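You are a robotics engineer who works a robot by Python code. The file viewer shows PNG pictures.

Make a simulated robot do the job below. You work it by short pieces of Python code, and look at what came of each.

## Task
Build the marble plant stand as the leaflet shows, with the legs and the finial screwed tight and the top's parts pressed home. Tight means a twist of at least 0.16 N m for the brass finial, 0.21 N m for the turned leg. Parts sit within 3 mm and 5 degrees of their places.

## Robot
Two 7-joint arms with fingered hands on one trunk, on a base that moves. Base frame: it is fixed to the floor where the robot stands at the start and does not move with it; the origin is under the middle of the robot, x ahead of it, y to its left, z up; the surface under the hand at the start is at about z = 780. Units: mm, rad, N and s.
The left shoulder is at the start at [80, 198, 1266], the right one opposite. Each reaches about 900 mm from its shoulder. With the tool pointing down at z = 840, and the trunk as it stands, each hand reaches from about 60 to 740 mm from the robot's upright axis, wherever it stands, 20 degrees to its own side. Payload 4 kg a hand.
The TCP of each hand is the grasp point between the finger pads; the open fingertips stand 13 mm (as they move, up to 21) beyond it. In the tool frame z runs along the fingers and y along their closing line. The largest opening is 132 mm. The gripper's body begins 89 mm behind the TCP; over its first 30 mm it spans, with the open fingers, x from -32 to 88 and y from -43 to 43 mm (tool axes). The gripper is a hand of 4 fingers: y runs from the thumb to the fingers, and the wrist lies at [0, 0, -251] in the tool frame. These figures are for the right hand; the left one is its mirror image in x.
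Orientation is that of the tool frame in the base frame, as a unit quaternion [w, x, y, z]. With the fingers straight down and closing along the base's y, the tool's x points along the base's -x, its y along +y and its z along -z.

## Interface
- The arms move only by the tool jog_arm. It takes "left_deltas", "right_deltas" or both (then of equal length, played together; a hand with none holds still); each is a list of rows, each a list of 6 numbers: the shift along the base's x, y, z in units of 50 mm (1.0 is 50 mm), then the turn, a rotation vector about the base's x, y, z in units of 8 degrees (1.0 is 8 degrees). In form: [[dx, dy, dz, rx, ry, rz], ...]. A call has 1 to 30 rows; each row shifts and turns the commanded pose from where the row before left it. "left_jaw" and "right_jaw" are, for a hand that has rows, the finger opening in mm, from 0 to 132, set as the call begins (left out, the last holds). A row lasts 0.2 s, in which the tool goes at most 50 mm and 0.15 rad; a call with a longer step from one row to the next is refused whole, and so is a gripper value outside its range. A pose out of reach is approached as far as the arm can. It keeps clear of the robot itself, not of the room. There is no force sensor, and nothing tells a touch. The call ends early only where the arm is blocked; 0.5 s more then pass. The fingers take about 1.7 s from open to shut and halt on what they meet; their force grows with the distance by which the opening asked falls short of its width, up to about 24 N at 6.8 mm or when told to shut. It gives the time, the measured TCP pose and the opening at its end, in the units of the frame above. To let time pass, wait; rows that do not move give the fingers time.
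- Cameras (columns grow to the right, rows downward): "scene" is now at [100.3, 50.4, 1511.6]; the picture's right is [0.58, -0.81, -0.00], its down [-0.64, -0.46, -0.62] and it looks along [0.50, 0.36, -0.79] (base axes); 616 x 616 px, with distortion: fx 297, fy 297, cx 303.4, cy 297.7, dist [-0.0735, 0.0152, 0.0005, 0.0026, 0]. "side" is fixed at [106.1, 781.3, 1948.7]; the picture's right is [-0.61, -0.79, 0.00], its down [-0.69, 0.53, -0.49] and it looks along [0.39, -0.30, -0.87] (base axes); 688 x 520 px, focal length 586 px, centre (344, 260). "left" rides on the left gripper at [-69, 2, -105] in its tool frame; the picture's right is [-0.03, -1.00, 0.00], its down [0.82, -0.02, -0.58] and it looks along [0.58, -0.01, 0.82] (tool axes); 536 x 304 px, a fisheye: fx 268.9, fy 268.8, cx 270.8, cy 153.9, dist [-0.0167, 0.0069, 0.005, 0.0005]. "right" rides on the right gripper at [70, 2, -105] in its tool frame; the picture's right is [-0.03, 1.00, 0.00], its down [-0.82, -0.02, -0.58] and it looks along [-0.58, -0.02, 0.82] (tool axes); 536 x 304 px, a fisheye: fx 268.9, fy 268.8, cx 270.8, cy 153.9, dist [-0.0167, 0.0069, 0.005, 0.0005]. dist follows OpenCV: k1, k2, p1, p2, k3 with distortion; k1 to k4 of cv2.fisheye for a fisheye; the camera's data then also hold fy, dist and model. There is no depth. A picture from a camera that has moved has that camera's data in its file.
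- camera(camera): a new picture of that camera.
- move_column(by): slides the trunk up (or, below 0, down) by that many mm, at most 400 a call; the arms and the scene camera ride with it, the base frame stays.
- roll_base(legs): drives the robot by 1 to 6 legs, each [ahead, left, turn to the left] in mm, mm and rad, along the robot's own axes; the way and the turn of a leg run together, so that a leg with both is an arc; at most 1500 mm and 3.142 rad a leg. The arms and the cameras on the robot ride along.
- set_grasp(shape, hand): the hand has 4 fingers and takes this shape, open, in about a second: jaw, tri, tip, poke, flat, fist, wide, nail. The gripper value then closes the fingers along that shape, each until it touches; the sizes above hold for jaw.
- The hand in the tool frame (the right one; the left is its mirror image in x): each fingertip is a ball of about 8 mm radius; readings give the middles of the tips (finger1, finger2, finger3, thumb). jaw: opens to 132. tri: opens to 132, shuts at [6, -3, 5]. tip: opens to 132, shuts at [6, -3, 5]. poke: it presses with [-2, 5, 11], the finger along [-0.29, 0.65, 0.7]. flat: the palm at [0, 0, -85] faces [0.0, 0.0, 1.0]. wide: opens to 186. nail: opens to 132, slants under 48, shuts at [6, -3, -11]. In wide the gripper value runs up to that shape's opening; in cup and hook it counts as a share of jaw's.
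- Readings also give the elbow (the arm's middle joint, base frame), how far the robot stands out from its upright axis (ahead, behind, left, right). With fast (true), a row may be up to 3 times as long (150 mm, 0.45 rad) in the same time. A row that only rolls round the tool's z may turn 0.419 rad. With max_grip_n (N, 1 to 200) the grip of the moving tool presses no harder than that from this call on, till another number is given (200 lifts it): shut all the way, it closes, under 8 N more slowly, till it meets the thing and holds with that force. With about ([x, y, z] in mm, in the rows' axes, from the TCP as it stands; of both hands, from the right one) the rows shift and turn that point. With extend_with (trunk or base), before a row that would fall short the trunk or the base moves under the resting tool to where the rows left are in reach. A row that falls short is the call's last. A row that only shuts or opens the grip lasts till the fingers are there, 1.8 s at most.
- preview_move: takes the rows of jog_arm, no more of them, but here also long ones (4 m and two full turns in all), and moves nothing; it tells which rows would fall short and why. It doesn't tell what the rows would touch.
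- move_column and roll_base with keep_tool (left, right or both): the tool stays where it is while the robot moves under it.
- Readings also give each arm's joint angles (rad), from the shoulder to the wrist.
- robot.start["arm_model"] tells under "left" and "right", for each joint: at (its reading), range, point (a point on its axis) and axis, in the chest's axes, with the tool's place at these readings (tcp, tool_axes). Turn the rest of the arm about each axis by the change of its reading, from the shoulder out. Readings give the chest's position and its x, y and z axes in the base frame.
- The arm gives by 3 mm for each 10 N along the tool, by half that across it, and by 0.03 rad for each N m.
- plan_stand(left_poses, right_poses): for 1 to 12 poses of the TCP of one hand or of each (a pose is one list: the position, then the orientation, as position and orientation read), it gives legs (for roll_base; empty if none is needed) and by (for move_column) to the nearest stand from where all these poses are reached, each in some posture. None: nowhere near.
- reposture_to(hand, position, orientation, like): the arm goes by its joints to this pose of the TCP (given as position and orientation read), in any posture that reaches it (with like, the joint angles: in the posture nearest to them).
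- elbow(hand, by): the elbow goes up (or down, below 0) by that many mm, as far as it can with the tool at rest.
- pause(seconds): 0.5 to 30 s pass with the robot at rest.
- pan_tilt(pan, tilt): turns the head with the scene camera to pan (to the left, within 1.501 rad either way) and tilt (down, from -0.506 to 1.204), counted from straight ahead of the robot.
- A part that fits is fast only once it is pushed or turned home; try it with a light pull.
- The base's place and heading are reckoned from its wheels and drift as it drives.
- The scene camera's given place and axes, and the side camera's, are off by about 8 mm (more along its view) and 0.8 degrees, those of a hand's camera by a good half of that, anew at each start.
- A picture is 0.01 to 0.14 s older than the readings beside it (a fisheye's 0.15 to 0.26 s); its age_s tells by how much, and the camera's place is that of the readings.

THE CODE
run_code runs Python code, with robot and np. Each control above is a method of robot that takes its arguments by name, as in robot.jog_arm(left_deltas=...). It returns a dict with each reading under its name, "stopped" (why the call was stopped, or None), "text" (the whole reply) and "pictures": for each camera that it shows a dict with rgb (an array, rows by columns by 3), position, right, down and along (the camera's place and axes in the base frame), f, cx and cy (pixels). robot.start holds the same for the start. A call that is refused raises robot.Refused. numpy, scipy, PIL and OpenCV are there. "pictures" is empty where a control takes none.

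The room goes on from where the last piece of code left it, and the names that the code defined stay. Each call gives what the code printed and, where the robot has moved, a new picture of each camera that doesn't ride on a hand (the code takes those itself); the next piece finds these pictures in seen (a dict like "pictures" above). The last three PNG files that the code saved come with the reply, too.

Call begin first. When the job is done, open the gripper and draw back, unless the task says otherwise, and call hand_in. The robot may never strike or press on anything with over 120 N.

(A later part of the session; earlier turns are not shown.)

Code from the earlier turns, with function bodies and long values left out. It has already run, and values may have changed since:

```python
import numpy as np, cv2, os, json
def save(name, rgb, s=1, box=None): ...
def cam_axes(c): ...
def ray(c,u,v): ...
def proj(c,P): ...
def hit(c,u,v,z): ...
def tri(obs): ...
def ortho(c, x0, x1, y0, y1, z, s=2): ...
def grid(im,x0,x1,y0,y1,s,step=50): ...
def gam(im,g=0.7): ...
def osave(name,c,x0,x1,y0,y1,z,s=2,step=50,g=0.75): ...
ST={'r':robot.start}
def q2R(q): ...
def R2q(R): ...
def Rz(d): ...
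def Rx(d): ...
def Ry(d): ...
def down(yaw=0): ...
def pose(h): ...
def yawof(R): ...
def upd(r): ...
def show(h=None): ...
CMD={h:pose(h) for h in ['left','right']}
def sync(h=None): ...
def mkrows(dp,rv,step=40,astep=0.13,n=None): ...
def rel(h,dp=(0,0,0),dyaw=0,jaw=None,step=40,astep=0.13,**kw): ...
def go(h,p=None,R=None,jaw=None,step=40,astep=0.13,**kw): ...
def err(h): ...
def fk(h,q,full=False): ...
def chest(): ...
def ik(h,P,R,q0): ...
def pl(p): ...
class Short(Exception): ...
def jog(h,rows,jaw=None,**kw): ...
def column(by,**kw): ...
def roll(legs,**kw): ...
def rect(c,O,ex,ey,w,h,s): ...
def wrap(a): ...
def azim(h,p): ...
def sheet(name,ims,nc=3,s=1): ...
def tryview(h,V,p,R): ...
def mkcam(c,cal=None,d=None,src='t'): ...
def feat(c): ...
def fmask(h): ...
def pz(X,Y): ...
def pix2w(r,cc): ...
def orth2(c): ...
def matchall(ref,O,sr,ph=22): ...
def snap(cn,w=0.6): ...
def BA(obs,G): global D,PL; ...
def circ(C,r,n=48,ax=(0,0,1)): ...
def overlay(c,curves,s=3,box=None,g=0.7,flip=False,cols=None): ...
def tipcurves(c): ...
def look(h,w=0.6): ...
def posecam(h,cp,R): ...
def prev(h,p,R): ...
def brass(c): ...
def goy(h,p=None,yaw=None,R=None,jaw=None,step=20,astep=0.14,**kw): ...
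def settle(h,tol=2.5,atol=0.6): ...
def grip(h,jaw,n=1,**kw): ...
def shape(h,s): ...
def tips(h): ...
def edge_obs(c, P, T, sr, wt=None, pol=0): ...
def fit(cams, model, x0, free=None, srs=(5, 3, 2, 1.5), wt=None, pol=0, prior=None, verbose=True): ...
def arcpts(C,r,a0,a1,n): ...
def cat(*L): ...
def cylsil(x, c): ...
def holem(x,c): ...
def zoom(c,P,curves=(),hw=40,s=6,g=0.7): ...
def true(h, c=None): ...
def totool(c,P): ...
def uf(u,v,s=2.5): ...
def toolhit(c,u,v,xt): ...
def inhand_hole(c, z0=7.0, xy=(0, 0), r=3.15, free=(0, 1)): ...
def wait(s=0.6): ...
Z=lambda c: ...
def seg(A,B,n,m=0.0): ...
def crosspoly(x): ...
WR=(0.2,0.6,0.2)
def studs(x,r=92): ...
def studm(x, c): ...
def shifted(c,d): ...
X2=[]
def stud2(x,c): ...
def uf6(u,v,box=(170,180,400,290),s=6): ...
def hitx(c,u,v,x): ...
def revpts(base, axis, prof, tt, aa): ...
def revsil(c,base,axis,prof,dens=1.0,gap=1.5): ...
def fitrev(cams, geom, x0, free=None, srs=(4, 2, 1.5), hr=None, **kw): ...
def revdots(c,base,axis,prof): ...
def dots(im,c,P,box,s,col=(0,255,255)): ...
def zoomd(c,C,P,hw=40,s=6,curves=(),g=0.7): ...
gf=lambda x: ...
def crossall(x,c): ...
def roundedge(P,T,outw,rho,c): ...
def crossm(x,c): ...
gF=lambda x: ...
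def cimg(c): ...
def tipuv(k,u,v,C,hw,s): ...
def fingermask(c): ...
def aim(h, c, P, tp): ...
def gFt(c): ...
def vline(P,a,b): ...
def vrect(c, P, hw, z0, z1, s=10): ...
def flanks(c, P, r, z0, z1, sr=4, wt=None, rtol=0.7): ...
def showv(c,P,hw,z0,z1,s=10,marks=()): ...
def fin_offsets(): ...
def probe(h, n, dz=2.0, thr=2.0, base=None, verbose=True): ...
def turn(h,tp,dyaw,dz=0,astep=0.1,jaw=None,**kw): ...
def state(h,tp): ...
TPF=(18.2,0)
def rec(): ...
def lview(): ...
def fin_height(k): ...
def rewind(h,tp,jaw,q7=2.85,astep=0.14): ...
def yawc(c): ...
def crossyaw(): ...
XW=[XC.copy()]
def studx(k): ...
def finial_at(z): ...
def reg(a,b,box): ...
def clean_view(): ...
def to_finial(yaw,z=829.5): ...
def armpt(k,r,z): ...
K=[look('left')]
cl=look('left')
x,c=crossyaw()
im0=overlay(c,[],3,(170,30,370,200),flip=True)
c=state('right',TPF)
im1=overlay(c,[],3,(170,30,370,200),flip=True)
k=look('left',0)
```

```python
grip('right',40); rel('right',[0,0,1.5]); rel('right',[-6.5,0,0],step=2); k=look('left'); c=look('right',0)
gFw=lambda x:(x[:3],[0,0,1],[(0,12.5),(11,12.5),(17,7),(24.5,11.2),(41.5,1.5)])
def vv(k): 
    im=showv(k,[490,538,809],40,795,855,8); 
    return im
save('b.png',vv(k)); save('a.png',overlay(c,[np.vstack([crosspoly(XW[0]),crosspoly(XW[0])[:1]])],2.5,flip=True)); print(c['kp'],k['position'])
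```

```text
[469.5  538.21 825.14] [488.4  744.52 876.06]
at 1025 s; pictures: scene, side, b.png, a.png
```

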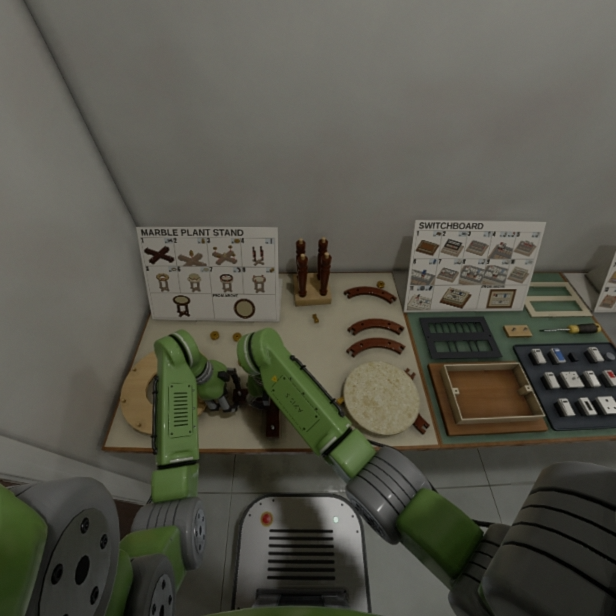

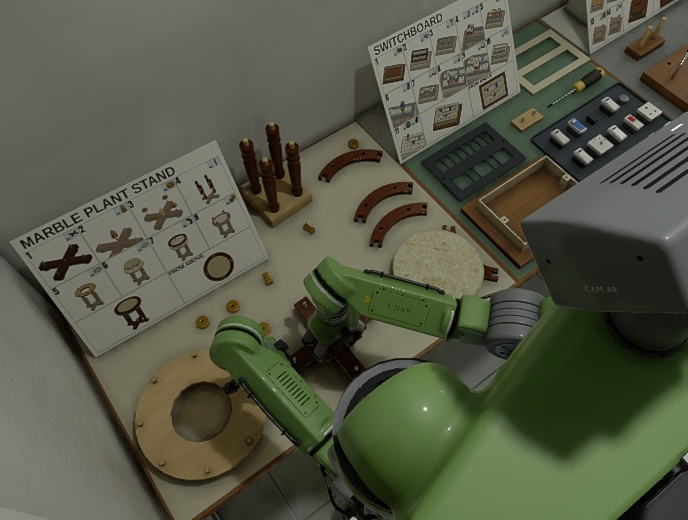

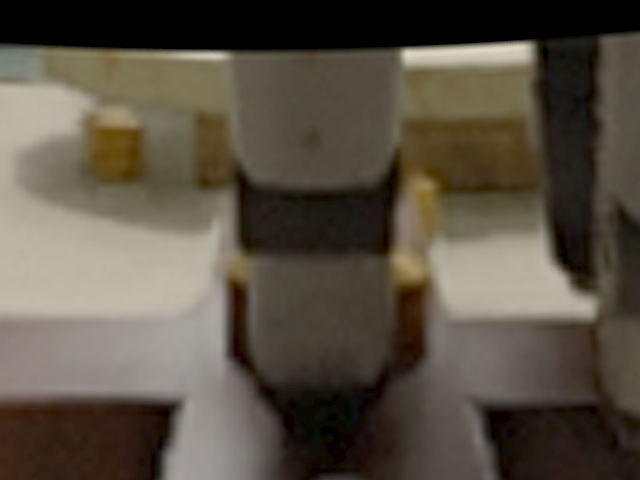

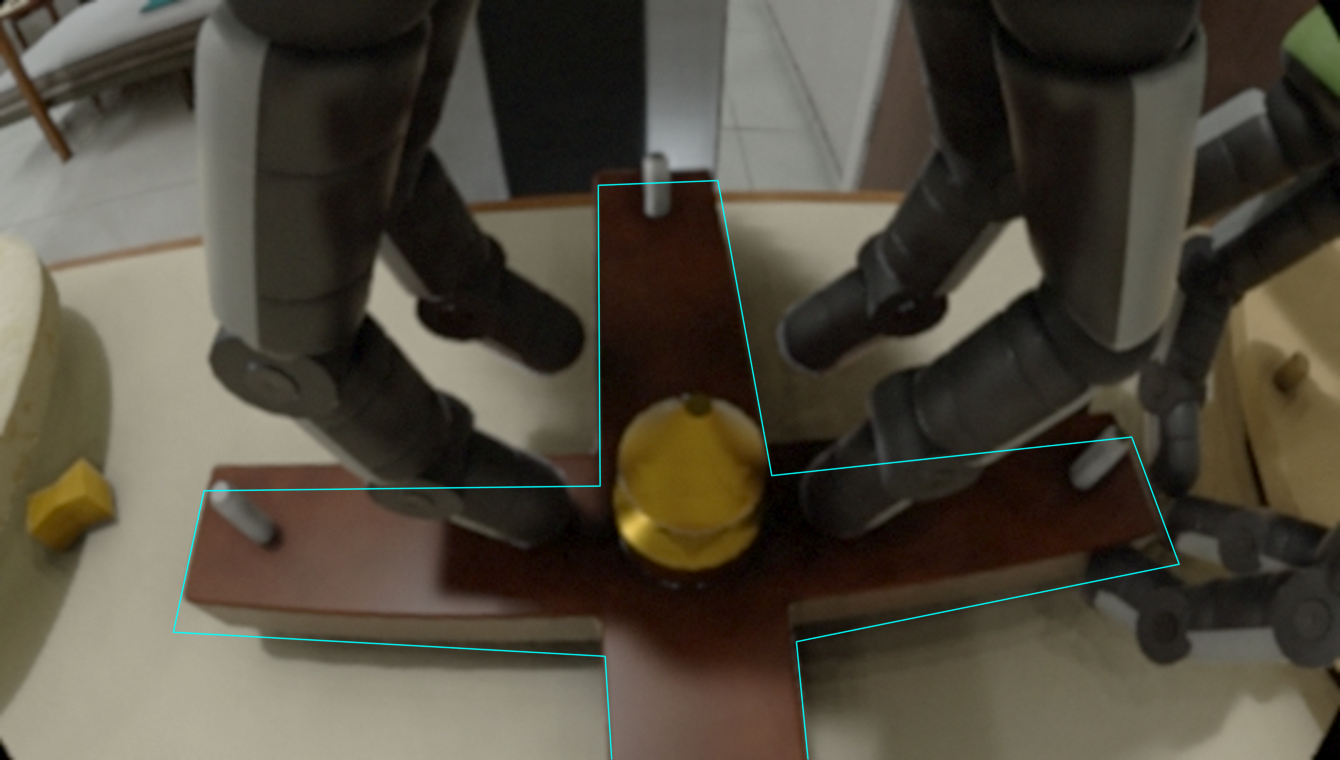

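```python
rel('right',[-0.6,0,-1.3]); grip('right',0,max_grip_n=200); wait(0.8); c=state('right',TPF); ims=[overlay(c,[],2.2,(170,30,370,200),flip=True)]; KA=look('left',0)
for j in range(2):
    turn('right',TPF,-14,0,astep=0.05); c=state('right',TPF); ims.append(overlay(c,[],2.2,(170,30,370,200),flip=True)); KB=look('left',0); print('arm end moved px',reg(KA,KB,(240,150,305,200)))
    if ST['r']['right_width']<6: break
sheet('a.png',ims,3)
```

```text
yaw 178 q7 -1.56 z 825.2 e [ 0.1  -1.75  0.1 ] rot [ 0.1   0.27 -0.03] w 14.7 tips [[17.7, 18.1, 4.0], [17.4, -16.7, 4.2]]
yaw 164 q7 -1.32 z 825.2 e [ 0.02 -0.9   0.11] rot [-0.03  0.16  0.28] w 13.7 tips [[17.7, 18.1, 4.0], [17.8, -15.4, 4.7]]
arm end moved px [0.78 0.12 0.72]
yaw 150 q7 -1.08 z 825.2 e [-0.31 -0.34  0.02] rot [0.22 0.28 0.18] w 9.9 tips [[18.1, 2.0, -1.9], [18.7, -6.0, 0.3]]
arm end moved px [0.12 1.98 0.31]
at 1033 s; pictures: scene, side, a.png
```

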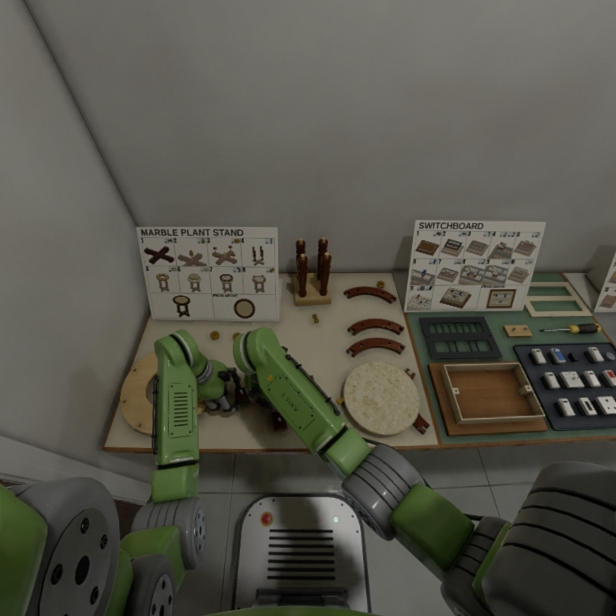

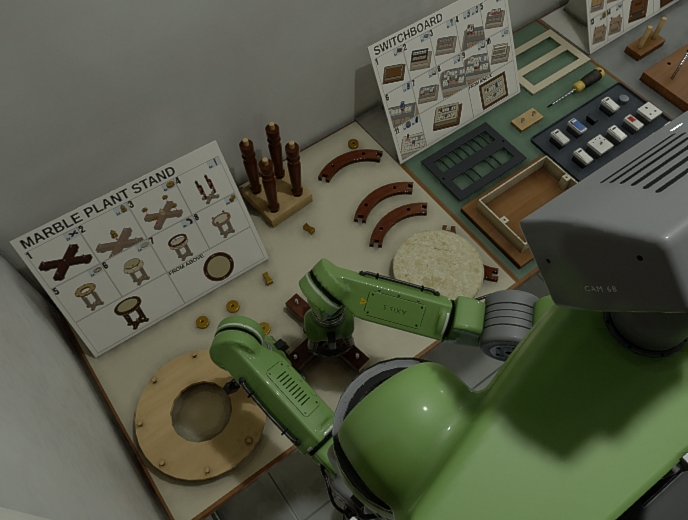

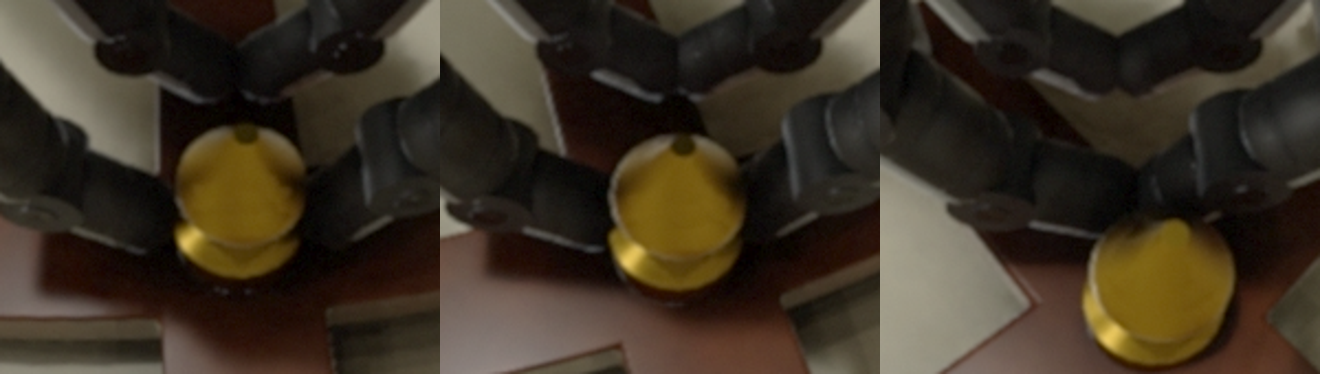

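```python
grip('right',44); grip('left',70); rel('right',[0,0,75],step=8); goy('right',[520,330,930],90,jaw=132,step=15)
rel('left',[0,8,50],step=6); goy('left',[520,600,915],90,jaw=132,step=12); goy('left',[510,565,915],90,step=12)
def crossm2(x,c):
    # only the edges whose side face is turned away (true silhouettes of the top face)
    rho=1.5; y=np.array(x[:7]); y[4]-=rho; y[5]-=rho; P=crosspoly(y); out=[]
    if '_vis2' not in c: c['_vis2']=[np.cross(P[(i+1)%12]-P[i],[0,0,1])@(c['position']-P[i])>0 for i in range(12)]
    for i in range(12):
        if c['_vis2'][i]: continue
        A,B=P[i],P[(i+1)%12]; o=np.cross(B-A,[0,0,1]); o/=np.linalg.norm(o); dz=np.array([0,0,rho])
        out.append(roundedge(*seg(A-dz,B-dz,8 if i%3==1 else 14,3 if i%3==1 else 8),o+[0,0,1],rho,c))
    return cat(*out)
XM=fit(X2,crossm2,[480.17,536.93,808.5,0,108.5,17,20],free=[0,1,2,3,4,5],srs=(2,1.5,1.5),wt=WR)
def redness(c):
    im=c['rgb'].astype(np.float32)+2; return ((im[...,0]/im[...,1]>1.3)&(im[...,1]/im[...,2]<1.9)).astype(np.float32)
def find_cross(c,x0,rxy=40,ra=25):
    x0=np.array(x0,float); R=150; k=dict(c); k['rgb']=redness(c); im=ortho(k,x0[0]-R,x0[0]+R,x0[1]-R,x0[1]+R,x0[2],1).clip(0,1)-0.35
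    best=(-1e9,)
    for a in np.arange(x0[3]-ra,x0[3]+ra+.1,1.0):
        y=x0.copy(); y[:3]=0; y[3]=a; n=R-rxy; T=np.zeros((2*n,2*n),np.float32)
        cv2.fillPoly(T,[np.round(n-crosspoly(y)[:,[1,0]]).astype(np.int32)],1); s=cv2.matchTemplate(im.astype(np.float32),T,cv2.TM_CCORR); i,j=np.unravel_index(s.argmax(),s.shape)
        if s[i,j]>best[0]: best=(s[i,j],x0[0]+rxy-i,x0[1]+rxy-j,a)
    x0[[0,1,3]]=best[1:]; return fit([c],crossm2,x0,free=[0,1,3],srs=(6,4,2,1.5),wt=WR)
def cline(x): return np.vstack([crosspoly(x),crosspoly(x)[:1]])
def crossov(c,x,s=2.5): return overlay(c,[cline(x)]+[circ(P+[0,0,0.5],3) for P in studs(x,89)]+[circ(P+[0,0,20.5],3) for P in studs(x,89)],s,flip=True)
c=look('left'); x=XM.copy(); x[[0,1,3]]=[505,542,10]; XW[0]=find_cross(c,x); save('a.png',crossov(c,XW[0]))
```

```text
fit [480.2  536.88 808.55  -0.01 108.83  16.97  20.  ] n 377 med px 0.14
fit [505.66 535.66 808.55   8.99 108.83  16.97  20.  ] n 79 med px 0.14
at 1047 s; pictures: scene, side, a.png
```

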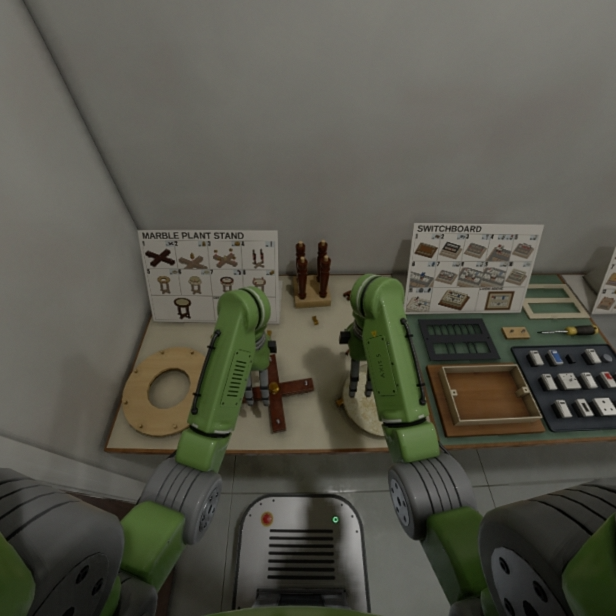

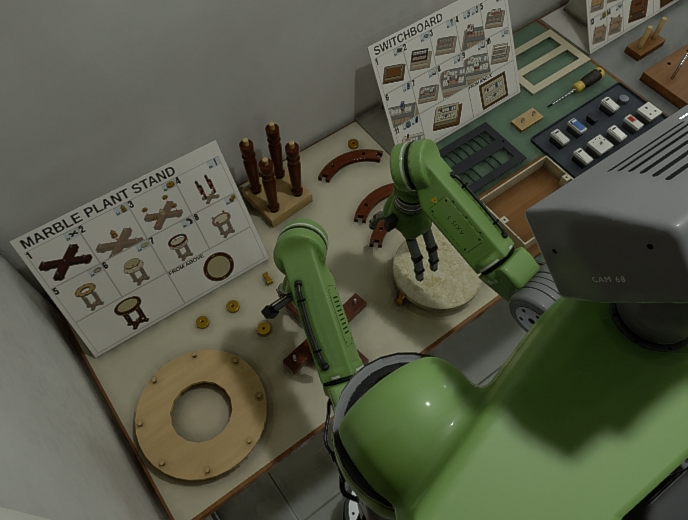

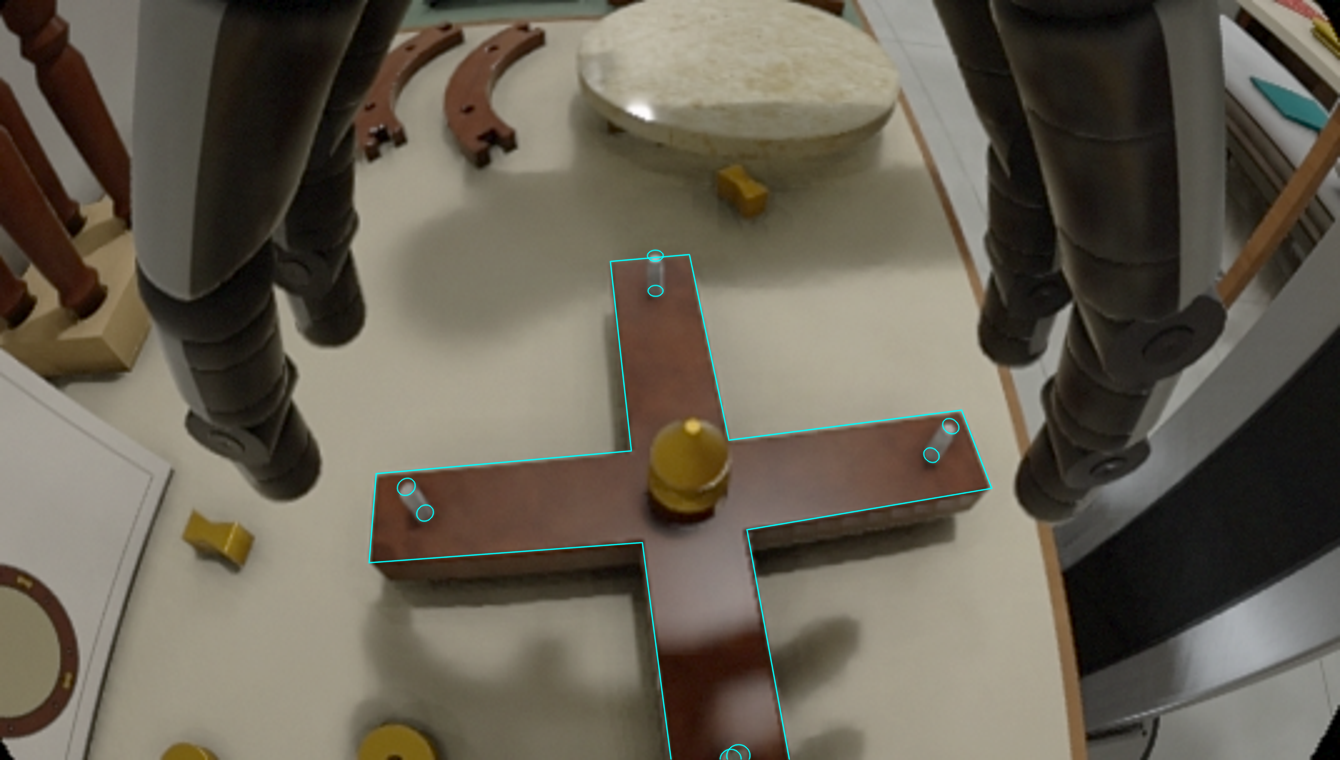

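```python
P=armpt(1,75,805.5); goy('left',P+[0,0,70],90+XW[0][3],jaw=54,step=12); c=look('left')
rel('left',aim('left',c,P+[0,0,12],[0,0,0]),step=8); c=look('left'); rel('left',aim('left',c,P,[0,0,0]),step=4)
grip('left',26,max_grip_n=12); wait(0.6); print(tips('left'))
A0=XW[0].copy()
turn('left',(75,0),-A0[3],astep=0.03); rel('left',[484-A0[0],537-A0[1],0],step=3)
grip('left',54); rel('left',[0,0,50],step=8); goy('left',[490,565,915],90,jaw=132,step=12)
c=look('left'); x=XM.copy(); x[[0,1,3]]=[484,537,0]; XW[0]=find_cross(c,x); save('a.png',crossov(c,XW[0]))
```

```text
[[-17.9  21.7   4.7]
 [ 18.2  21.4   4.2]
 [ 18.  -23.    3.8]
 [-17.3 -23.1   4. ]]
fit [489.29 538.23 808.55   2.21 108.83  16.97  20.  ] n 101 med px 0.16
at 1065 s; pictures: scene, side, a.png
```

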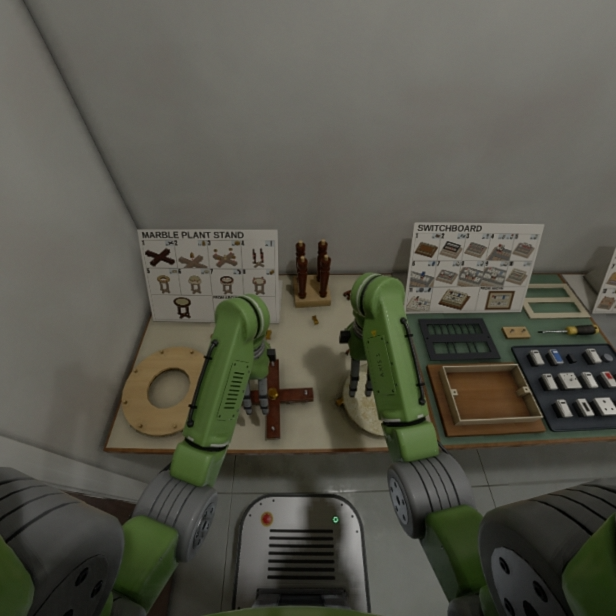

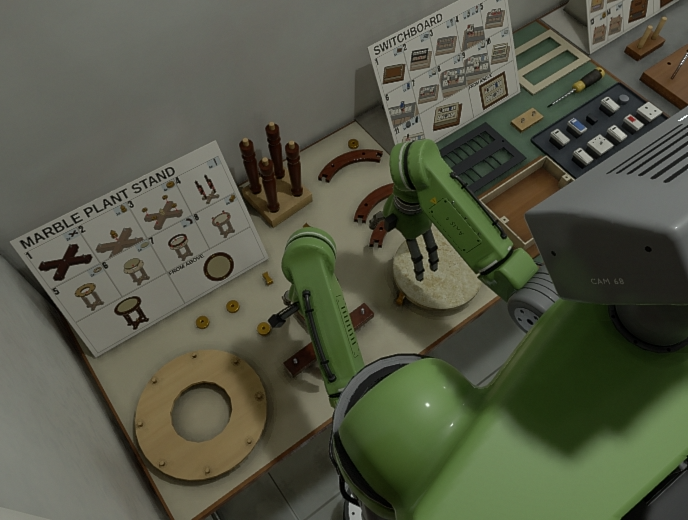

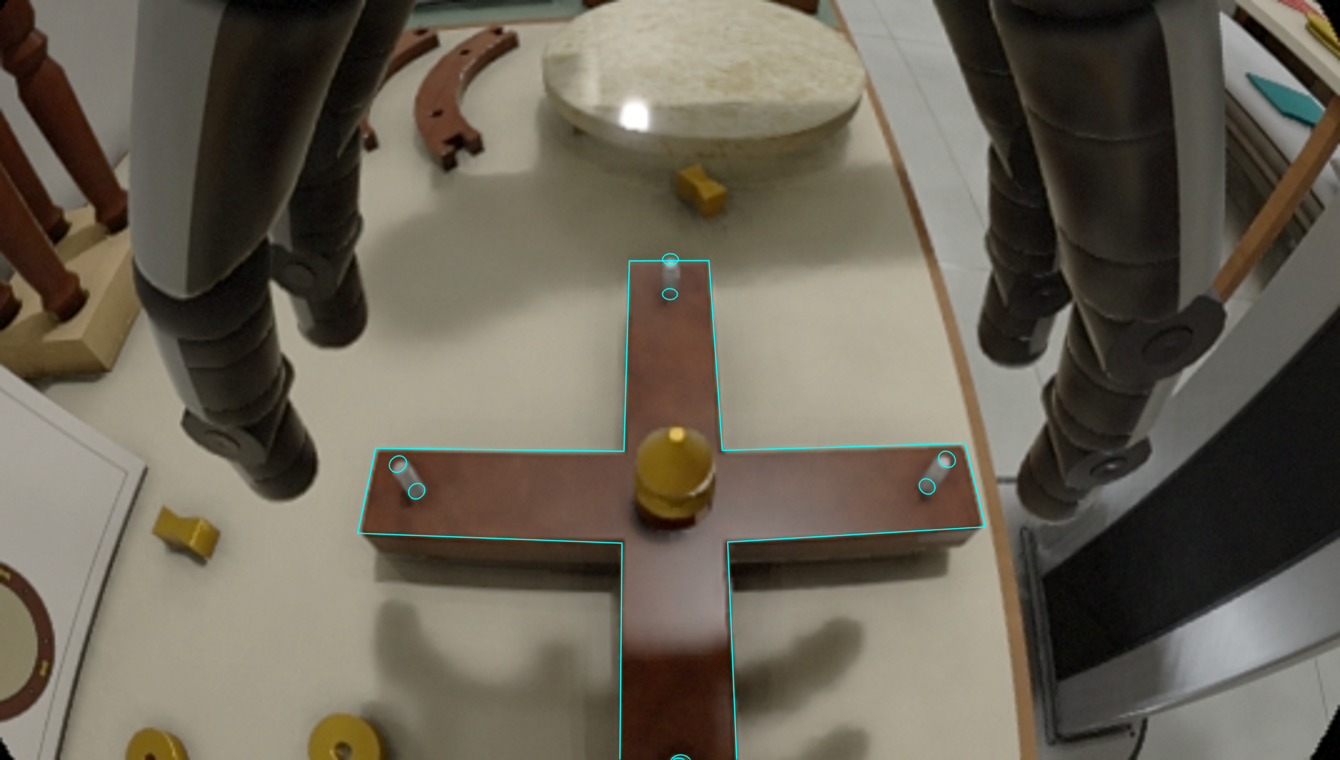

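```python
def studsm(x,c,ks=range(4),z0=3,z1=17):
    out=[]
    for k in ks:
        P=studs(x,89)[k]; v=c['position']-P; a=np.arctan2(v[1],v[0]); n=np.array([-np.sin(a),np.cos(a),0])*3.2
        for s in (1,-1): out.append(seg(P+s*n+[0,0,z0],P+s*n+[0,0,z1],5))
    return cat(*out)
VX=[c]
for p,y in [([470,538,905],180),([490,520,905],265),([600,670,900],180),([510,540,905],0)]:
    goy('left',p,y,step=15); VX.append(look('left'))
cv_=VX.pop(3)
XW[0]=fit(VX,crossm2,XW[0],free=[0,1,2,3],srs=(4,2,1.5),wt=WR)
for k in VX: fit([k],crossm2,XW[0],free=[0,1,3],srs=(2,1.5),wt=WR)
def find_collar(c,P,z=788):
    P=np.array(P,float); k=dict(c); im=c['rgb'].astype(np.float32)+2; k['rgb']=(im[...,2]/im[...,1]<0.5).astype(np.float32)*(im[...,1]/im[...,0]>0.6)
    o=ortho(k,P[0]-30,P[0]+30,P[1]-30,P[1]+30,z-3,1).clip(0,1); T=np.zeros((31,31),np.float32); cv2.circle(T,(15,15),14,1,-1)
    s=cv2.matchTemplate(o.astype(np.float32),T,cv2.TM_CCORR); i,j=np.unravel_index(s.argmax(),s.shape); P0=[P[0]+15-i-.5,P[1]+15-j-.5]
    x=fit([c],cylsil,[*P0,z-0.6,14.1,6.5],free=[0,1],srs=(4,2,1.5),wt=(0,0,1),verbose=False)
    xh=fit([c],holem,[x[0],x[1],z-0.4,3.15],free=[0,1],srs=(2,1.5,1),verbose=False)
    return np.array([x[0],x[1],z]),xh[:2]-x[:2]
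COL={}
for n,P in dict(A=(597,634),B=(682,660),C=(688,731)).items():
    COL[n],d=find_collar(cv_,P); print(n,COL[n],d)
save('a.png',overlay(cv_,[circ(P,14) for P in COL.values()],2.5,flip=True))
print(hit(cv_,*uf(400,120),780))
osave('b.png',cv_,560,800,520,820,781,3,20)
```

```text
fit [489.11 538.28 808.31   2.26 108.83  16.97  20.  ] n 389 med px 0.19
fit [489.28 538.1  808.31   2.21 108.83  16.97  20.  ] n 101 med px 0.15
fit [488.98 538.24 808.31   2.3  108.83  16.97  20.  ] n 100 med px 0.14
fit [489.17 538.27 808.31   2.29 108.83  16.97  20.  ] n 100 med px 0.15
fit [487.93 538.48 808.31   2.27 108.83  16.97  20.  ] n 97 med px 0.12
A [596.97 634.71 788.  ] [-0.15 -0.42]
B [680.78 660.23 788.  ] [ 0.54 -0.08]
C [687.51 731.77 788.  ] [0.63 0.03]
[873.15 843.59 780.  ]
at 1080 s; pictures: scene, side, a.png, b.png
```

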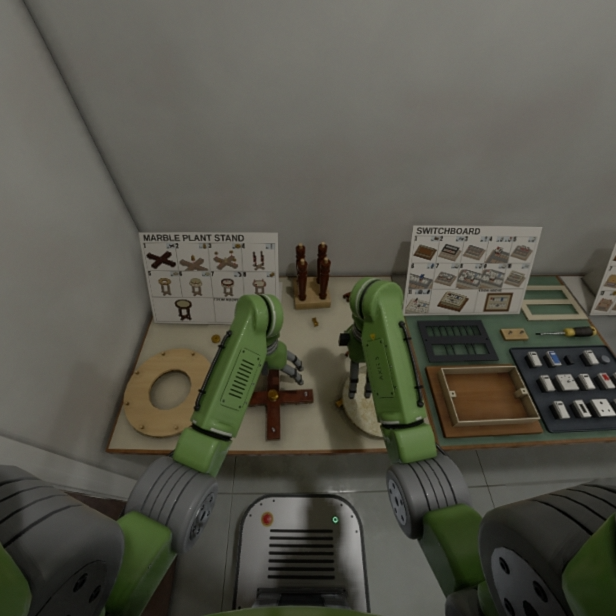

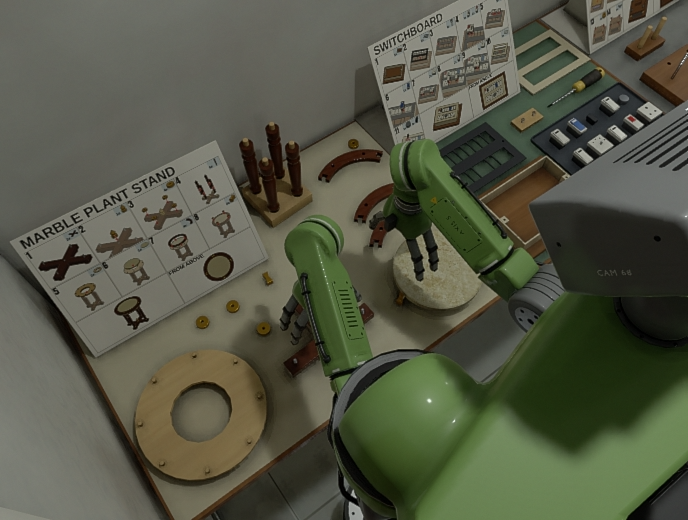

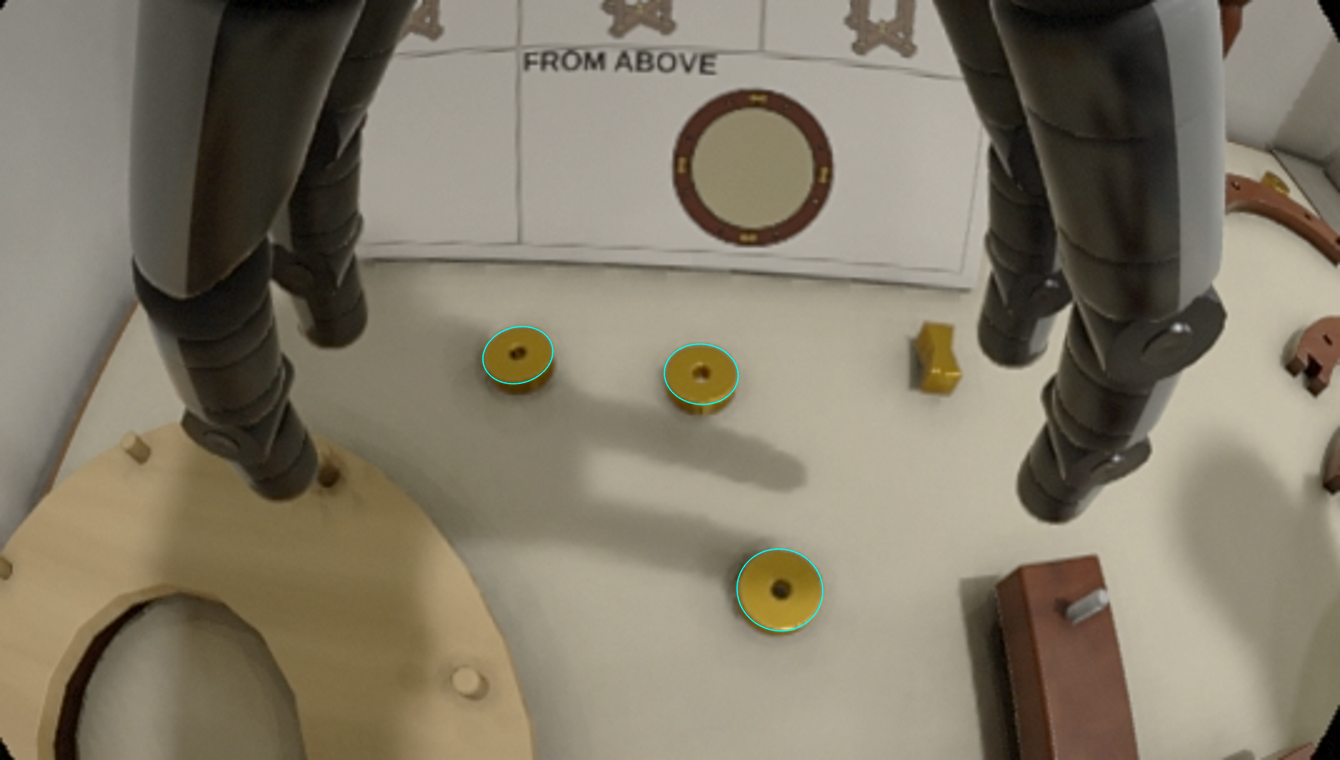

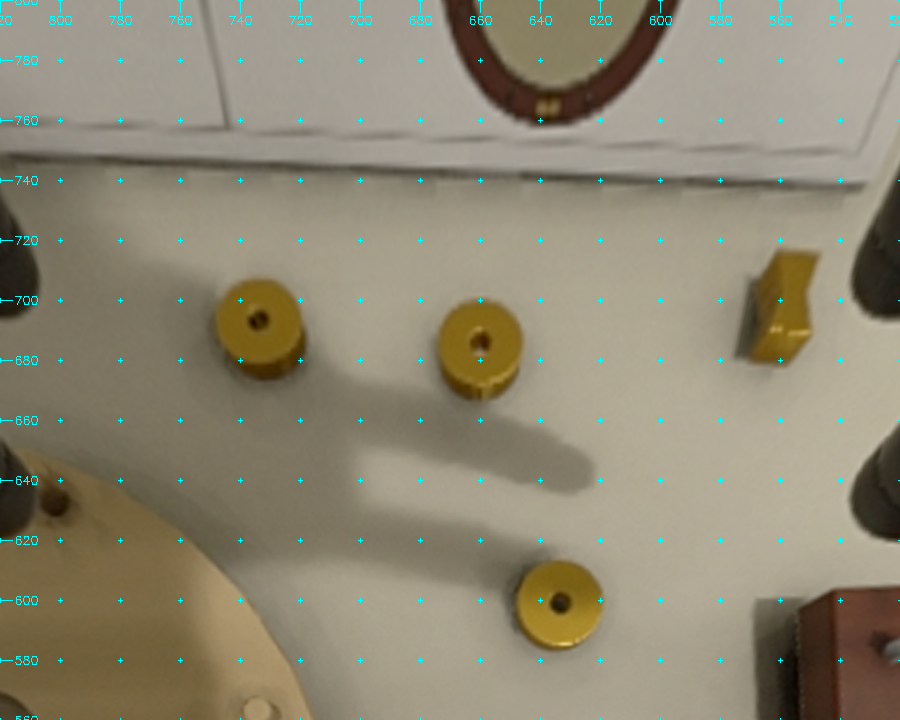

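```python
import inspect
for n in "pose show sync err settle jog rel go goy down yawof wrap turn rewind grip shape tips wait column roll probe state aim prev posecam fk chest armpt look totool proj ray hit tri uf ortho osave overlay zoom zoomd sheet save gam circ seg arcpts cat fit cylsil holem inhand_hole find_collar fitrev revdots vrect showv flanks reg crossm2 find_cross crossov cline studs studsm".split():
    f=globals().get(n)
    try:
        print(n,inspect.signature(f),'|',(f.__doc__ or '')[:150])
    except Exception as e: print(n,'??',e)
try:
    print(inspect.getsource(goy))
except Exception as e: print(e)
show('left');show('right');print(chest(),COL,XW)
a=robot.camera(camera='scene');b=robot.camera(camera='side')
from PIL import Image
Image.fromarray(a['pictures']['scene']['rgb']).resize((1232,1232),Image.LANCZOS).save('sc.png')
Image.fromarray(b['pictures']['side']['rgb']).resize((1376,1040),Image.LANCZOS).save('sd.png')
```

```text
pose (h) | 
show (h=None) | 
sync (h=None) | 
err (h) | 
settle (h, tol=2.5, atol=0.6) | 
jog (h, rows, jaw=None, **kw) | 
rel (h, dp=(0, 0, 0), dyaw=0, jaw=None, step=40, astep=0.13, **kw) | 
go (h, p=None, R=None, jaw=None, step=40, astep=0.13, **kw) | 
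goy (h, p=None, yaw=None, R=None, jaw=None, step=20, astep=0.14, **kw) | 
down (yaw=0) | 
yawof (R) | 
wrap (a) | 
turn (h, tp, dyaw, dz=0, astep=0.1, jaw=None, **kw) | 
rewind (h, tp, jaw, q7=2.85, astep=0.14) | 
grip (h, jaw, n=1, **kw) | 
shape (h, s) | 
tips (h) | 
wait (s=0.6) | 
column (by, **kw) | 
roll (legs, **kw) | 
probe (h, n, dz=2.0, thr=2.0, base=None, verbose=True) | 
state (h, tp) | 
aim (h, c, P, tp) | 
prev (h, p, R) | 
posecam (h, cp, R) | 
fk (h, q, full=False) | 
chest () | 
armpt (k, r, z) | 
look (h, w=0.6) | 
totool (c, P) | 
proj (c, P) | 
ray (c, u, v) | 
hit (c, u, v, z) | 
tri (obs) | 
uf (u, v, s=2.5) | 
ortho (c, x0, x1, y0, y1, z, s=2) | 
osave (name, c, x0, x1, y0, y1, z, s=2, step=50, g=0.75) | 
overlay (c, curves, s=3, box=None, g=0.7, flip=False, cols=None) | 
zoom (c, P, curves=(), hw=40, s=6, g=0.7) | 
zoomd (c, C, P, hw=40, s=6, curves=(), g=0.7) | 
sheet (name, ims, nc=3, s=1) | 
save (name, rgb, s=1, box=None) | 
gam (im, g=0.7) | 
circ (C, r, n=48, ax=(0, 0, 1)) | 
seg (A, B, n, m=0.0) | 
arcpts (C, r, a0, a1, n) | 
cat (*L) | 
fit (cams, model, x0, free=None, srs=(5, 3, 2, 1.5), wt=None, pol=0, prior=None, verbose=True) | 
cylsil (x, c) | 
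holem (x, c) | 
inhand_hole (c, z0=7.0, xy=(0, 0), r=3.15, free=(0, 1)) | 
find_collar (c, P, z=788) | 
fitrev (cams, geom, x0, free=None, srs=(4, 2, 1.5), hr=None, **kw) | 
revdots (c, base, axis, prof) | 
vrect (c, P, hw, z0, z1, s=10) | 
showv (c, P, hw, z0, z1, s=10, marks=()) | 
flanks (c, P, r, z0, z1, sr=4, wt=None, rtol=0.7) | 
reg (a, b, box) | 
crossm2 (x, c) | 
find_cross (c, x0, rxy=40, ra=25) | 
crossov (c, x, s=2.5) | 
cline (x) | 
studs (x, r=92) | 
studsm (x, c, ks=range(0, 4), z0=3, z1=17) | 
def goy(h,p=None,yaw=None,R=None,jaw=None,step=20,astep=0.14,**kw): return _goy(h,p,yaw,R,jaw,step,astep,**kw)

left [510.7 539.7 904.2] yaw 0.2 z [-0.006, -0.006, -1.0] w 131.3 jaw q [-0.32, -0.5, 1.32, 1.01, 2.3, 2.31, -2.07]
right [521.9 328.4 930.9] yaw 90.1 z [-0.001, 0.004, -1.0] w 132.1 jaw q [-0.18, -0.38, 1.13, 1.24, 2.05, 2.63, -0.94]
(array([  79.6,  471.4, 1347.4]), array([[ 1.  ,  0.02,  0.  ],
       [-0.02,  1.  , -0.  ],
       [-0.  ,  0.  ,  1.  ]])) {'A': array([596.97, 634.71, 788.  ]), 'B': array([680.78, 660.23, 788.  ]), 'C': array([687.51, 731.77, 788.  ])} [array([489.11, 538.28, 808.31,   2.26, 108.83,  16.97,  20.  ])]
at 1080 s; pictures: sc.png, sd.png
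```

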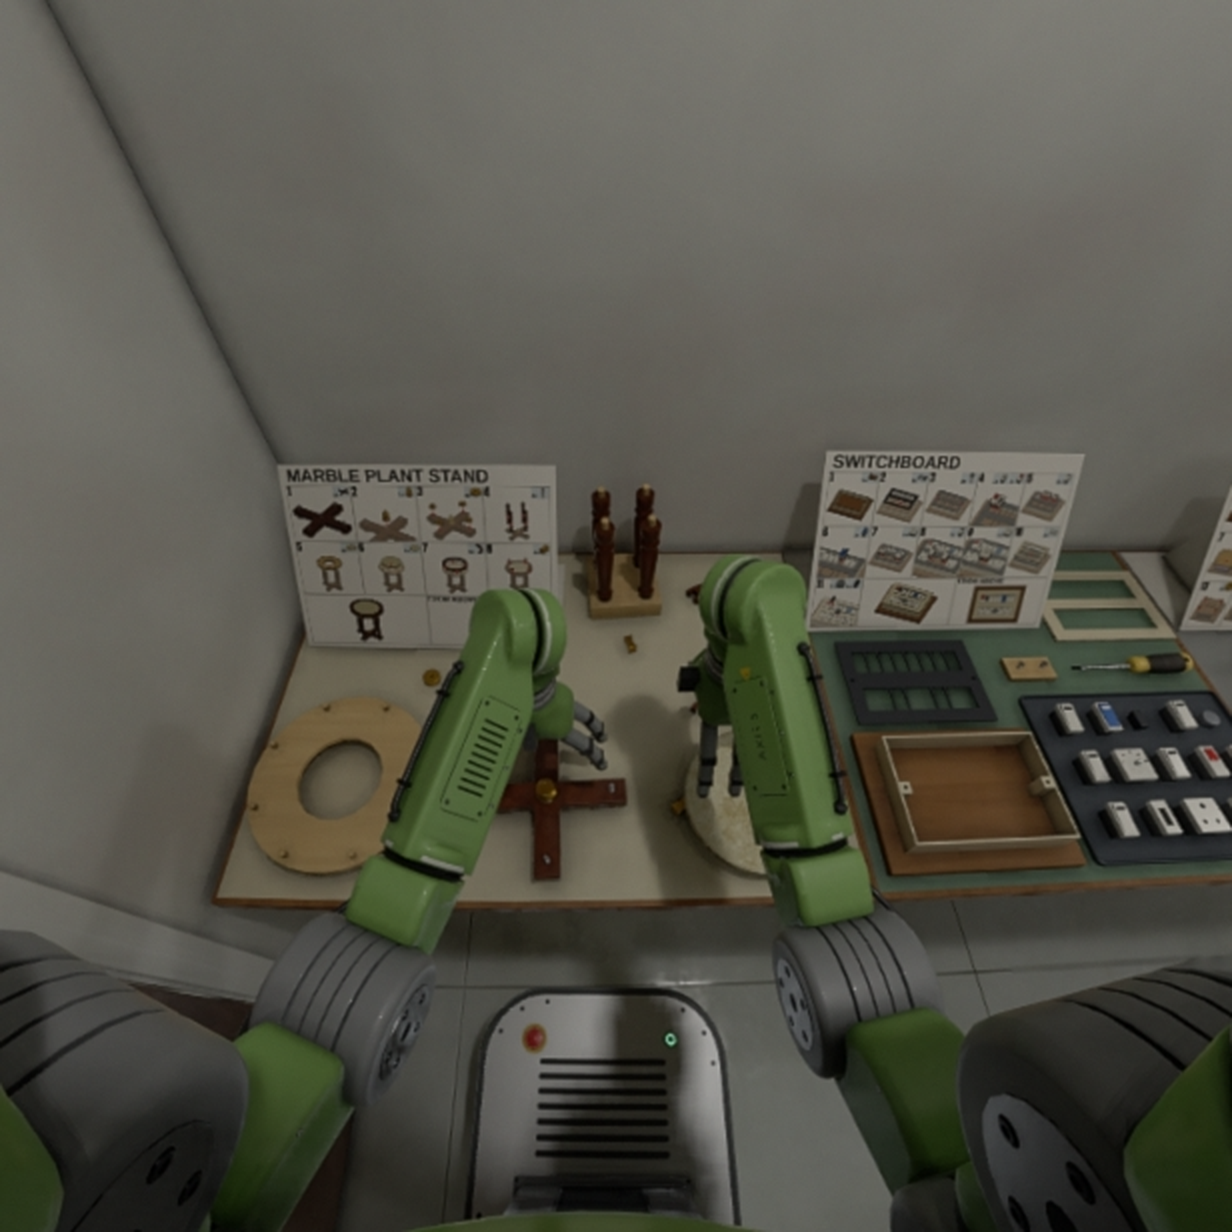

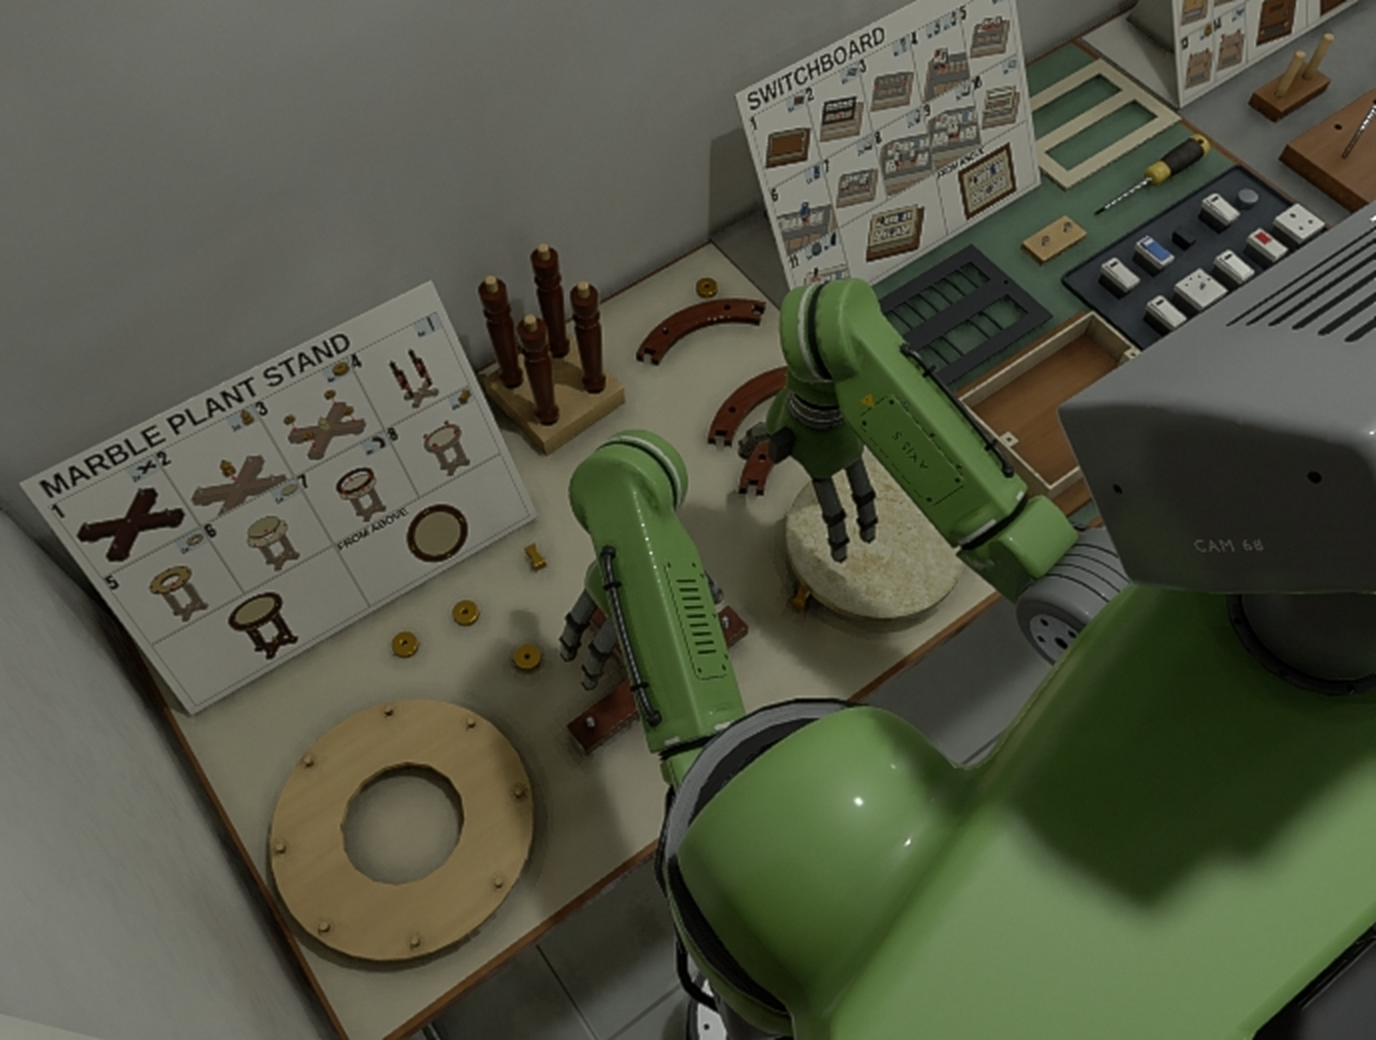

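```python
h='left'; sync()
goy(h,[560,600,930],0,step=15)
shape(h,'nail'); sync(h)
goy(h,[615,634.7,900],180,jaw=40,step=15)
c=look(h); show(h)
P,ho=find_collar(c,COL['A'][:2]); print(P,ho)
save('a.png',overlay(c,[circ(P,14),circ(P,3.15),cline(XW[0])],2.5,flip=True))
```

```text
left [615.  633.6 900.9] yaw -180.0 z [-0.004, -0.004, -1.0] w 39.6 nail q [-0.05, 0.12, 0.59, 1.24, 2.12, 2.55, 0.62]
[597.47 633.88 788.  ] [-0.15  0.1 ]
at 1088 s; pictures: scene, side, a.png
```

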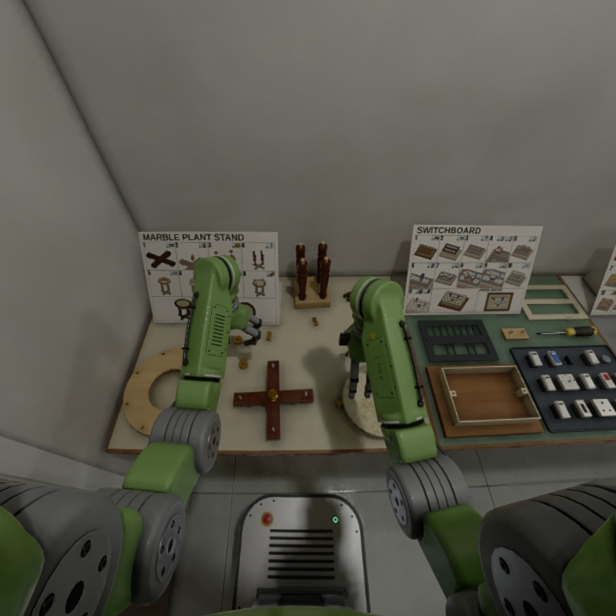

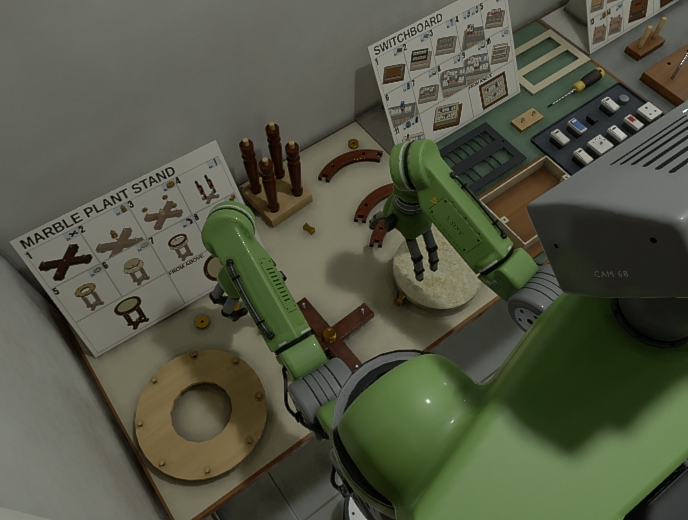

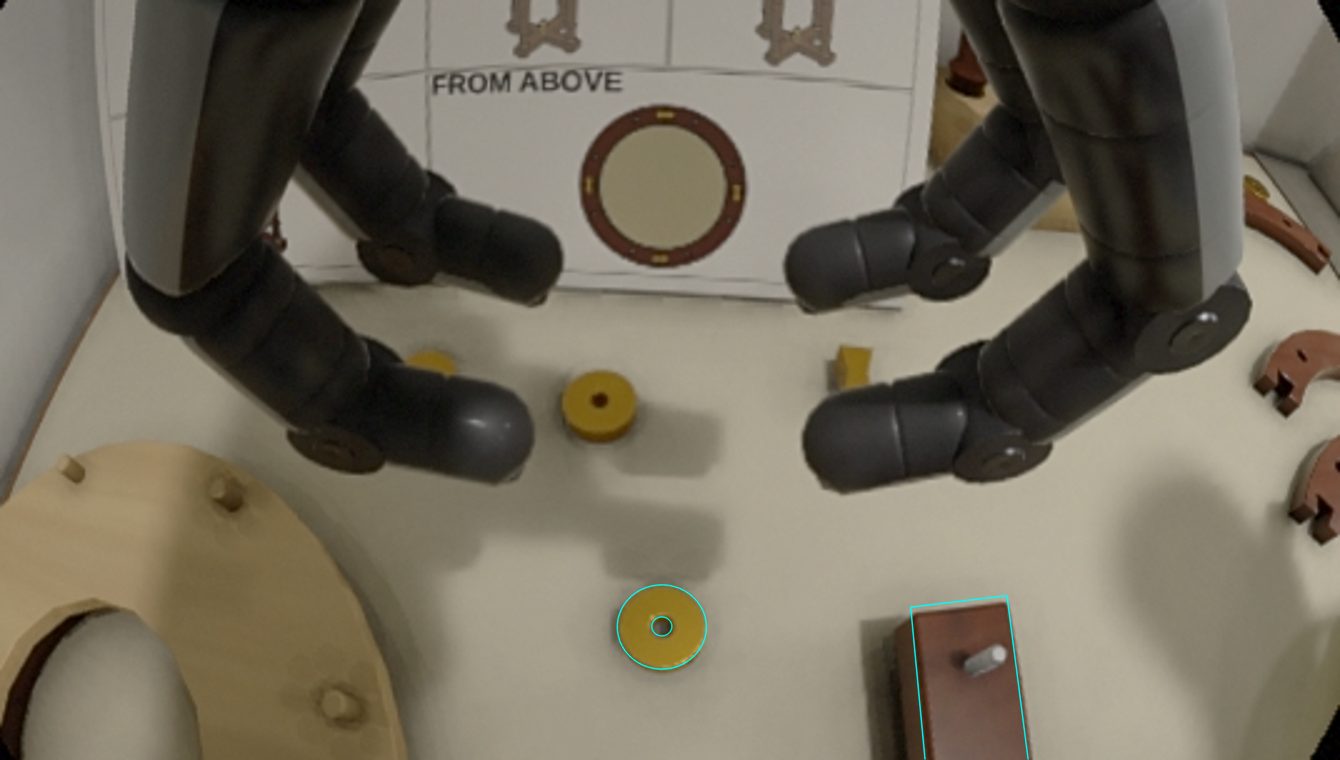

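```python
def near(h): return -18. if h=='left' else 18.
def pick_collar(h,P,zt=776.8):
    p,R=CMD[h]; T=np.array([P[0],P[1],0])-R@[near(h),0,0]
    goy(h,[T[0],T[1],830],step=15); goy(h,[T[0],T[1],797],step=8)
    c=look(h); P,ho=find_collar(c,P[:2]); d=aim(h,c,P,[near(h),0,0]); print('collar',P,ho,'corr',d[:2],'z',c['kp'][2])
    im1=overlay(c,[circ(P,14),circ(P,3.15)],1.5,flip=True)
    assert np.linalg.norm(d[:2])<6
    rel(h,[d[0],d[1],zt-c['kp'][2]],step=5); c=look(h); print('down',c['kp'],'tool',totool(c,P))
    im2=overlay(c,[circ(P,14),circ(P,3.15)],1.5,flip=True)
    grip(h,0,max_grip_n=5); wait(0.5); print('w',ST['r'][h+'_width'],tips(h).round(1).tolist())
    rel(h,[0,0,24],step=8); c=look(h); x=inhand_hole(c,-10.3,xy=(near(h),0))
    print('w',ST['r'][h+'_width'],'hole in tool',x)
    im3=overlay(c,[circ(c['kp']+c['kR']@x[:3],14,ax=c['kR'][:,2]),circ(c['kp']+c['kR']@x[:3],3.15,ax=c['kR'][:,2])],1.5,flip=True)
    sheet('a.png',[im1,im2,im3],2)
    return x
xh=pick_collar('left',P)
```

```text
collar [596.82 633.65 788.  ] [0.23 0.18] corr [0.99 1.  ] z 798.034905327087
down [615.01 633.06 776.99] tool [-18.23  -0.55 -10.94]
w 10.5 [[-17.8, 19.3, -10.7], [17.7, 6.6, -11.1], [18.0, -4.9, -10.6], [-18.7, -19.0, -9.9]]
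fit [-17.76   0.48 -10.3    3.15] n 25 med px 0.43
w 10.4 hole in tool [-17.76   0.48 -10.3    3.15]
at 1097 s; pictures: scene, side, a.png
```

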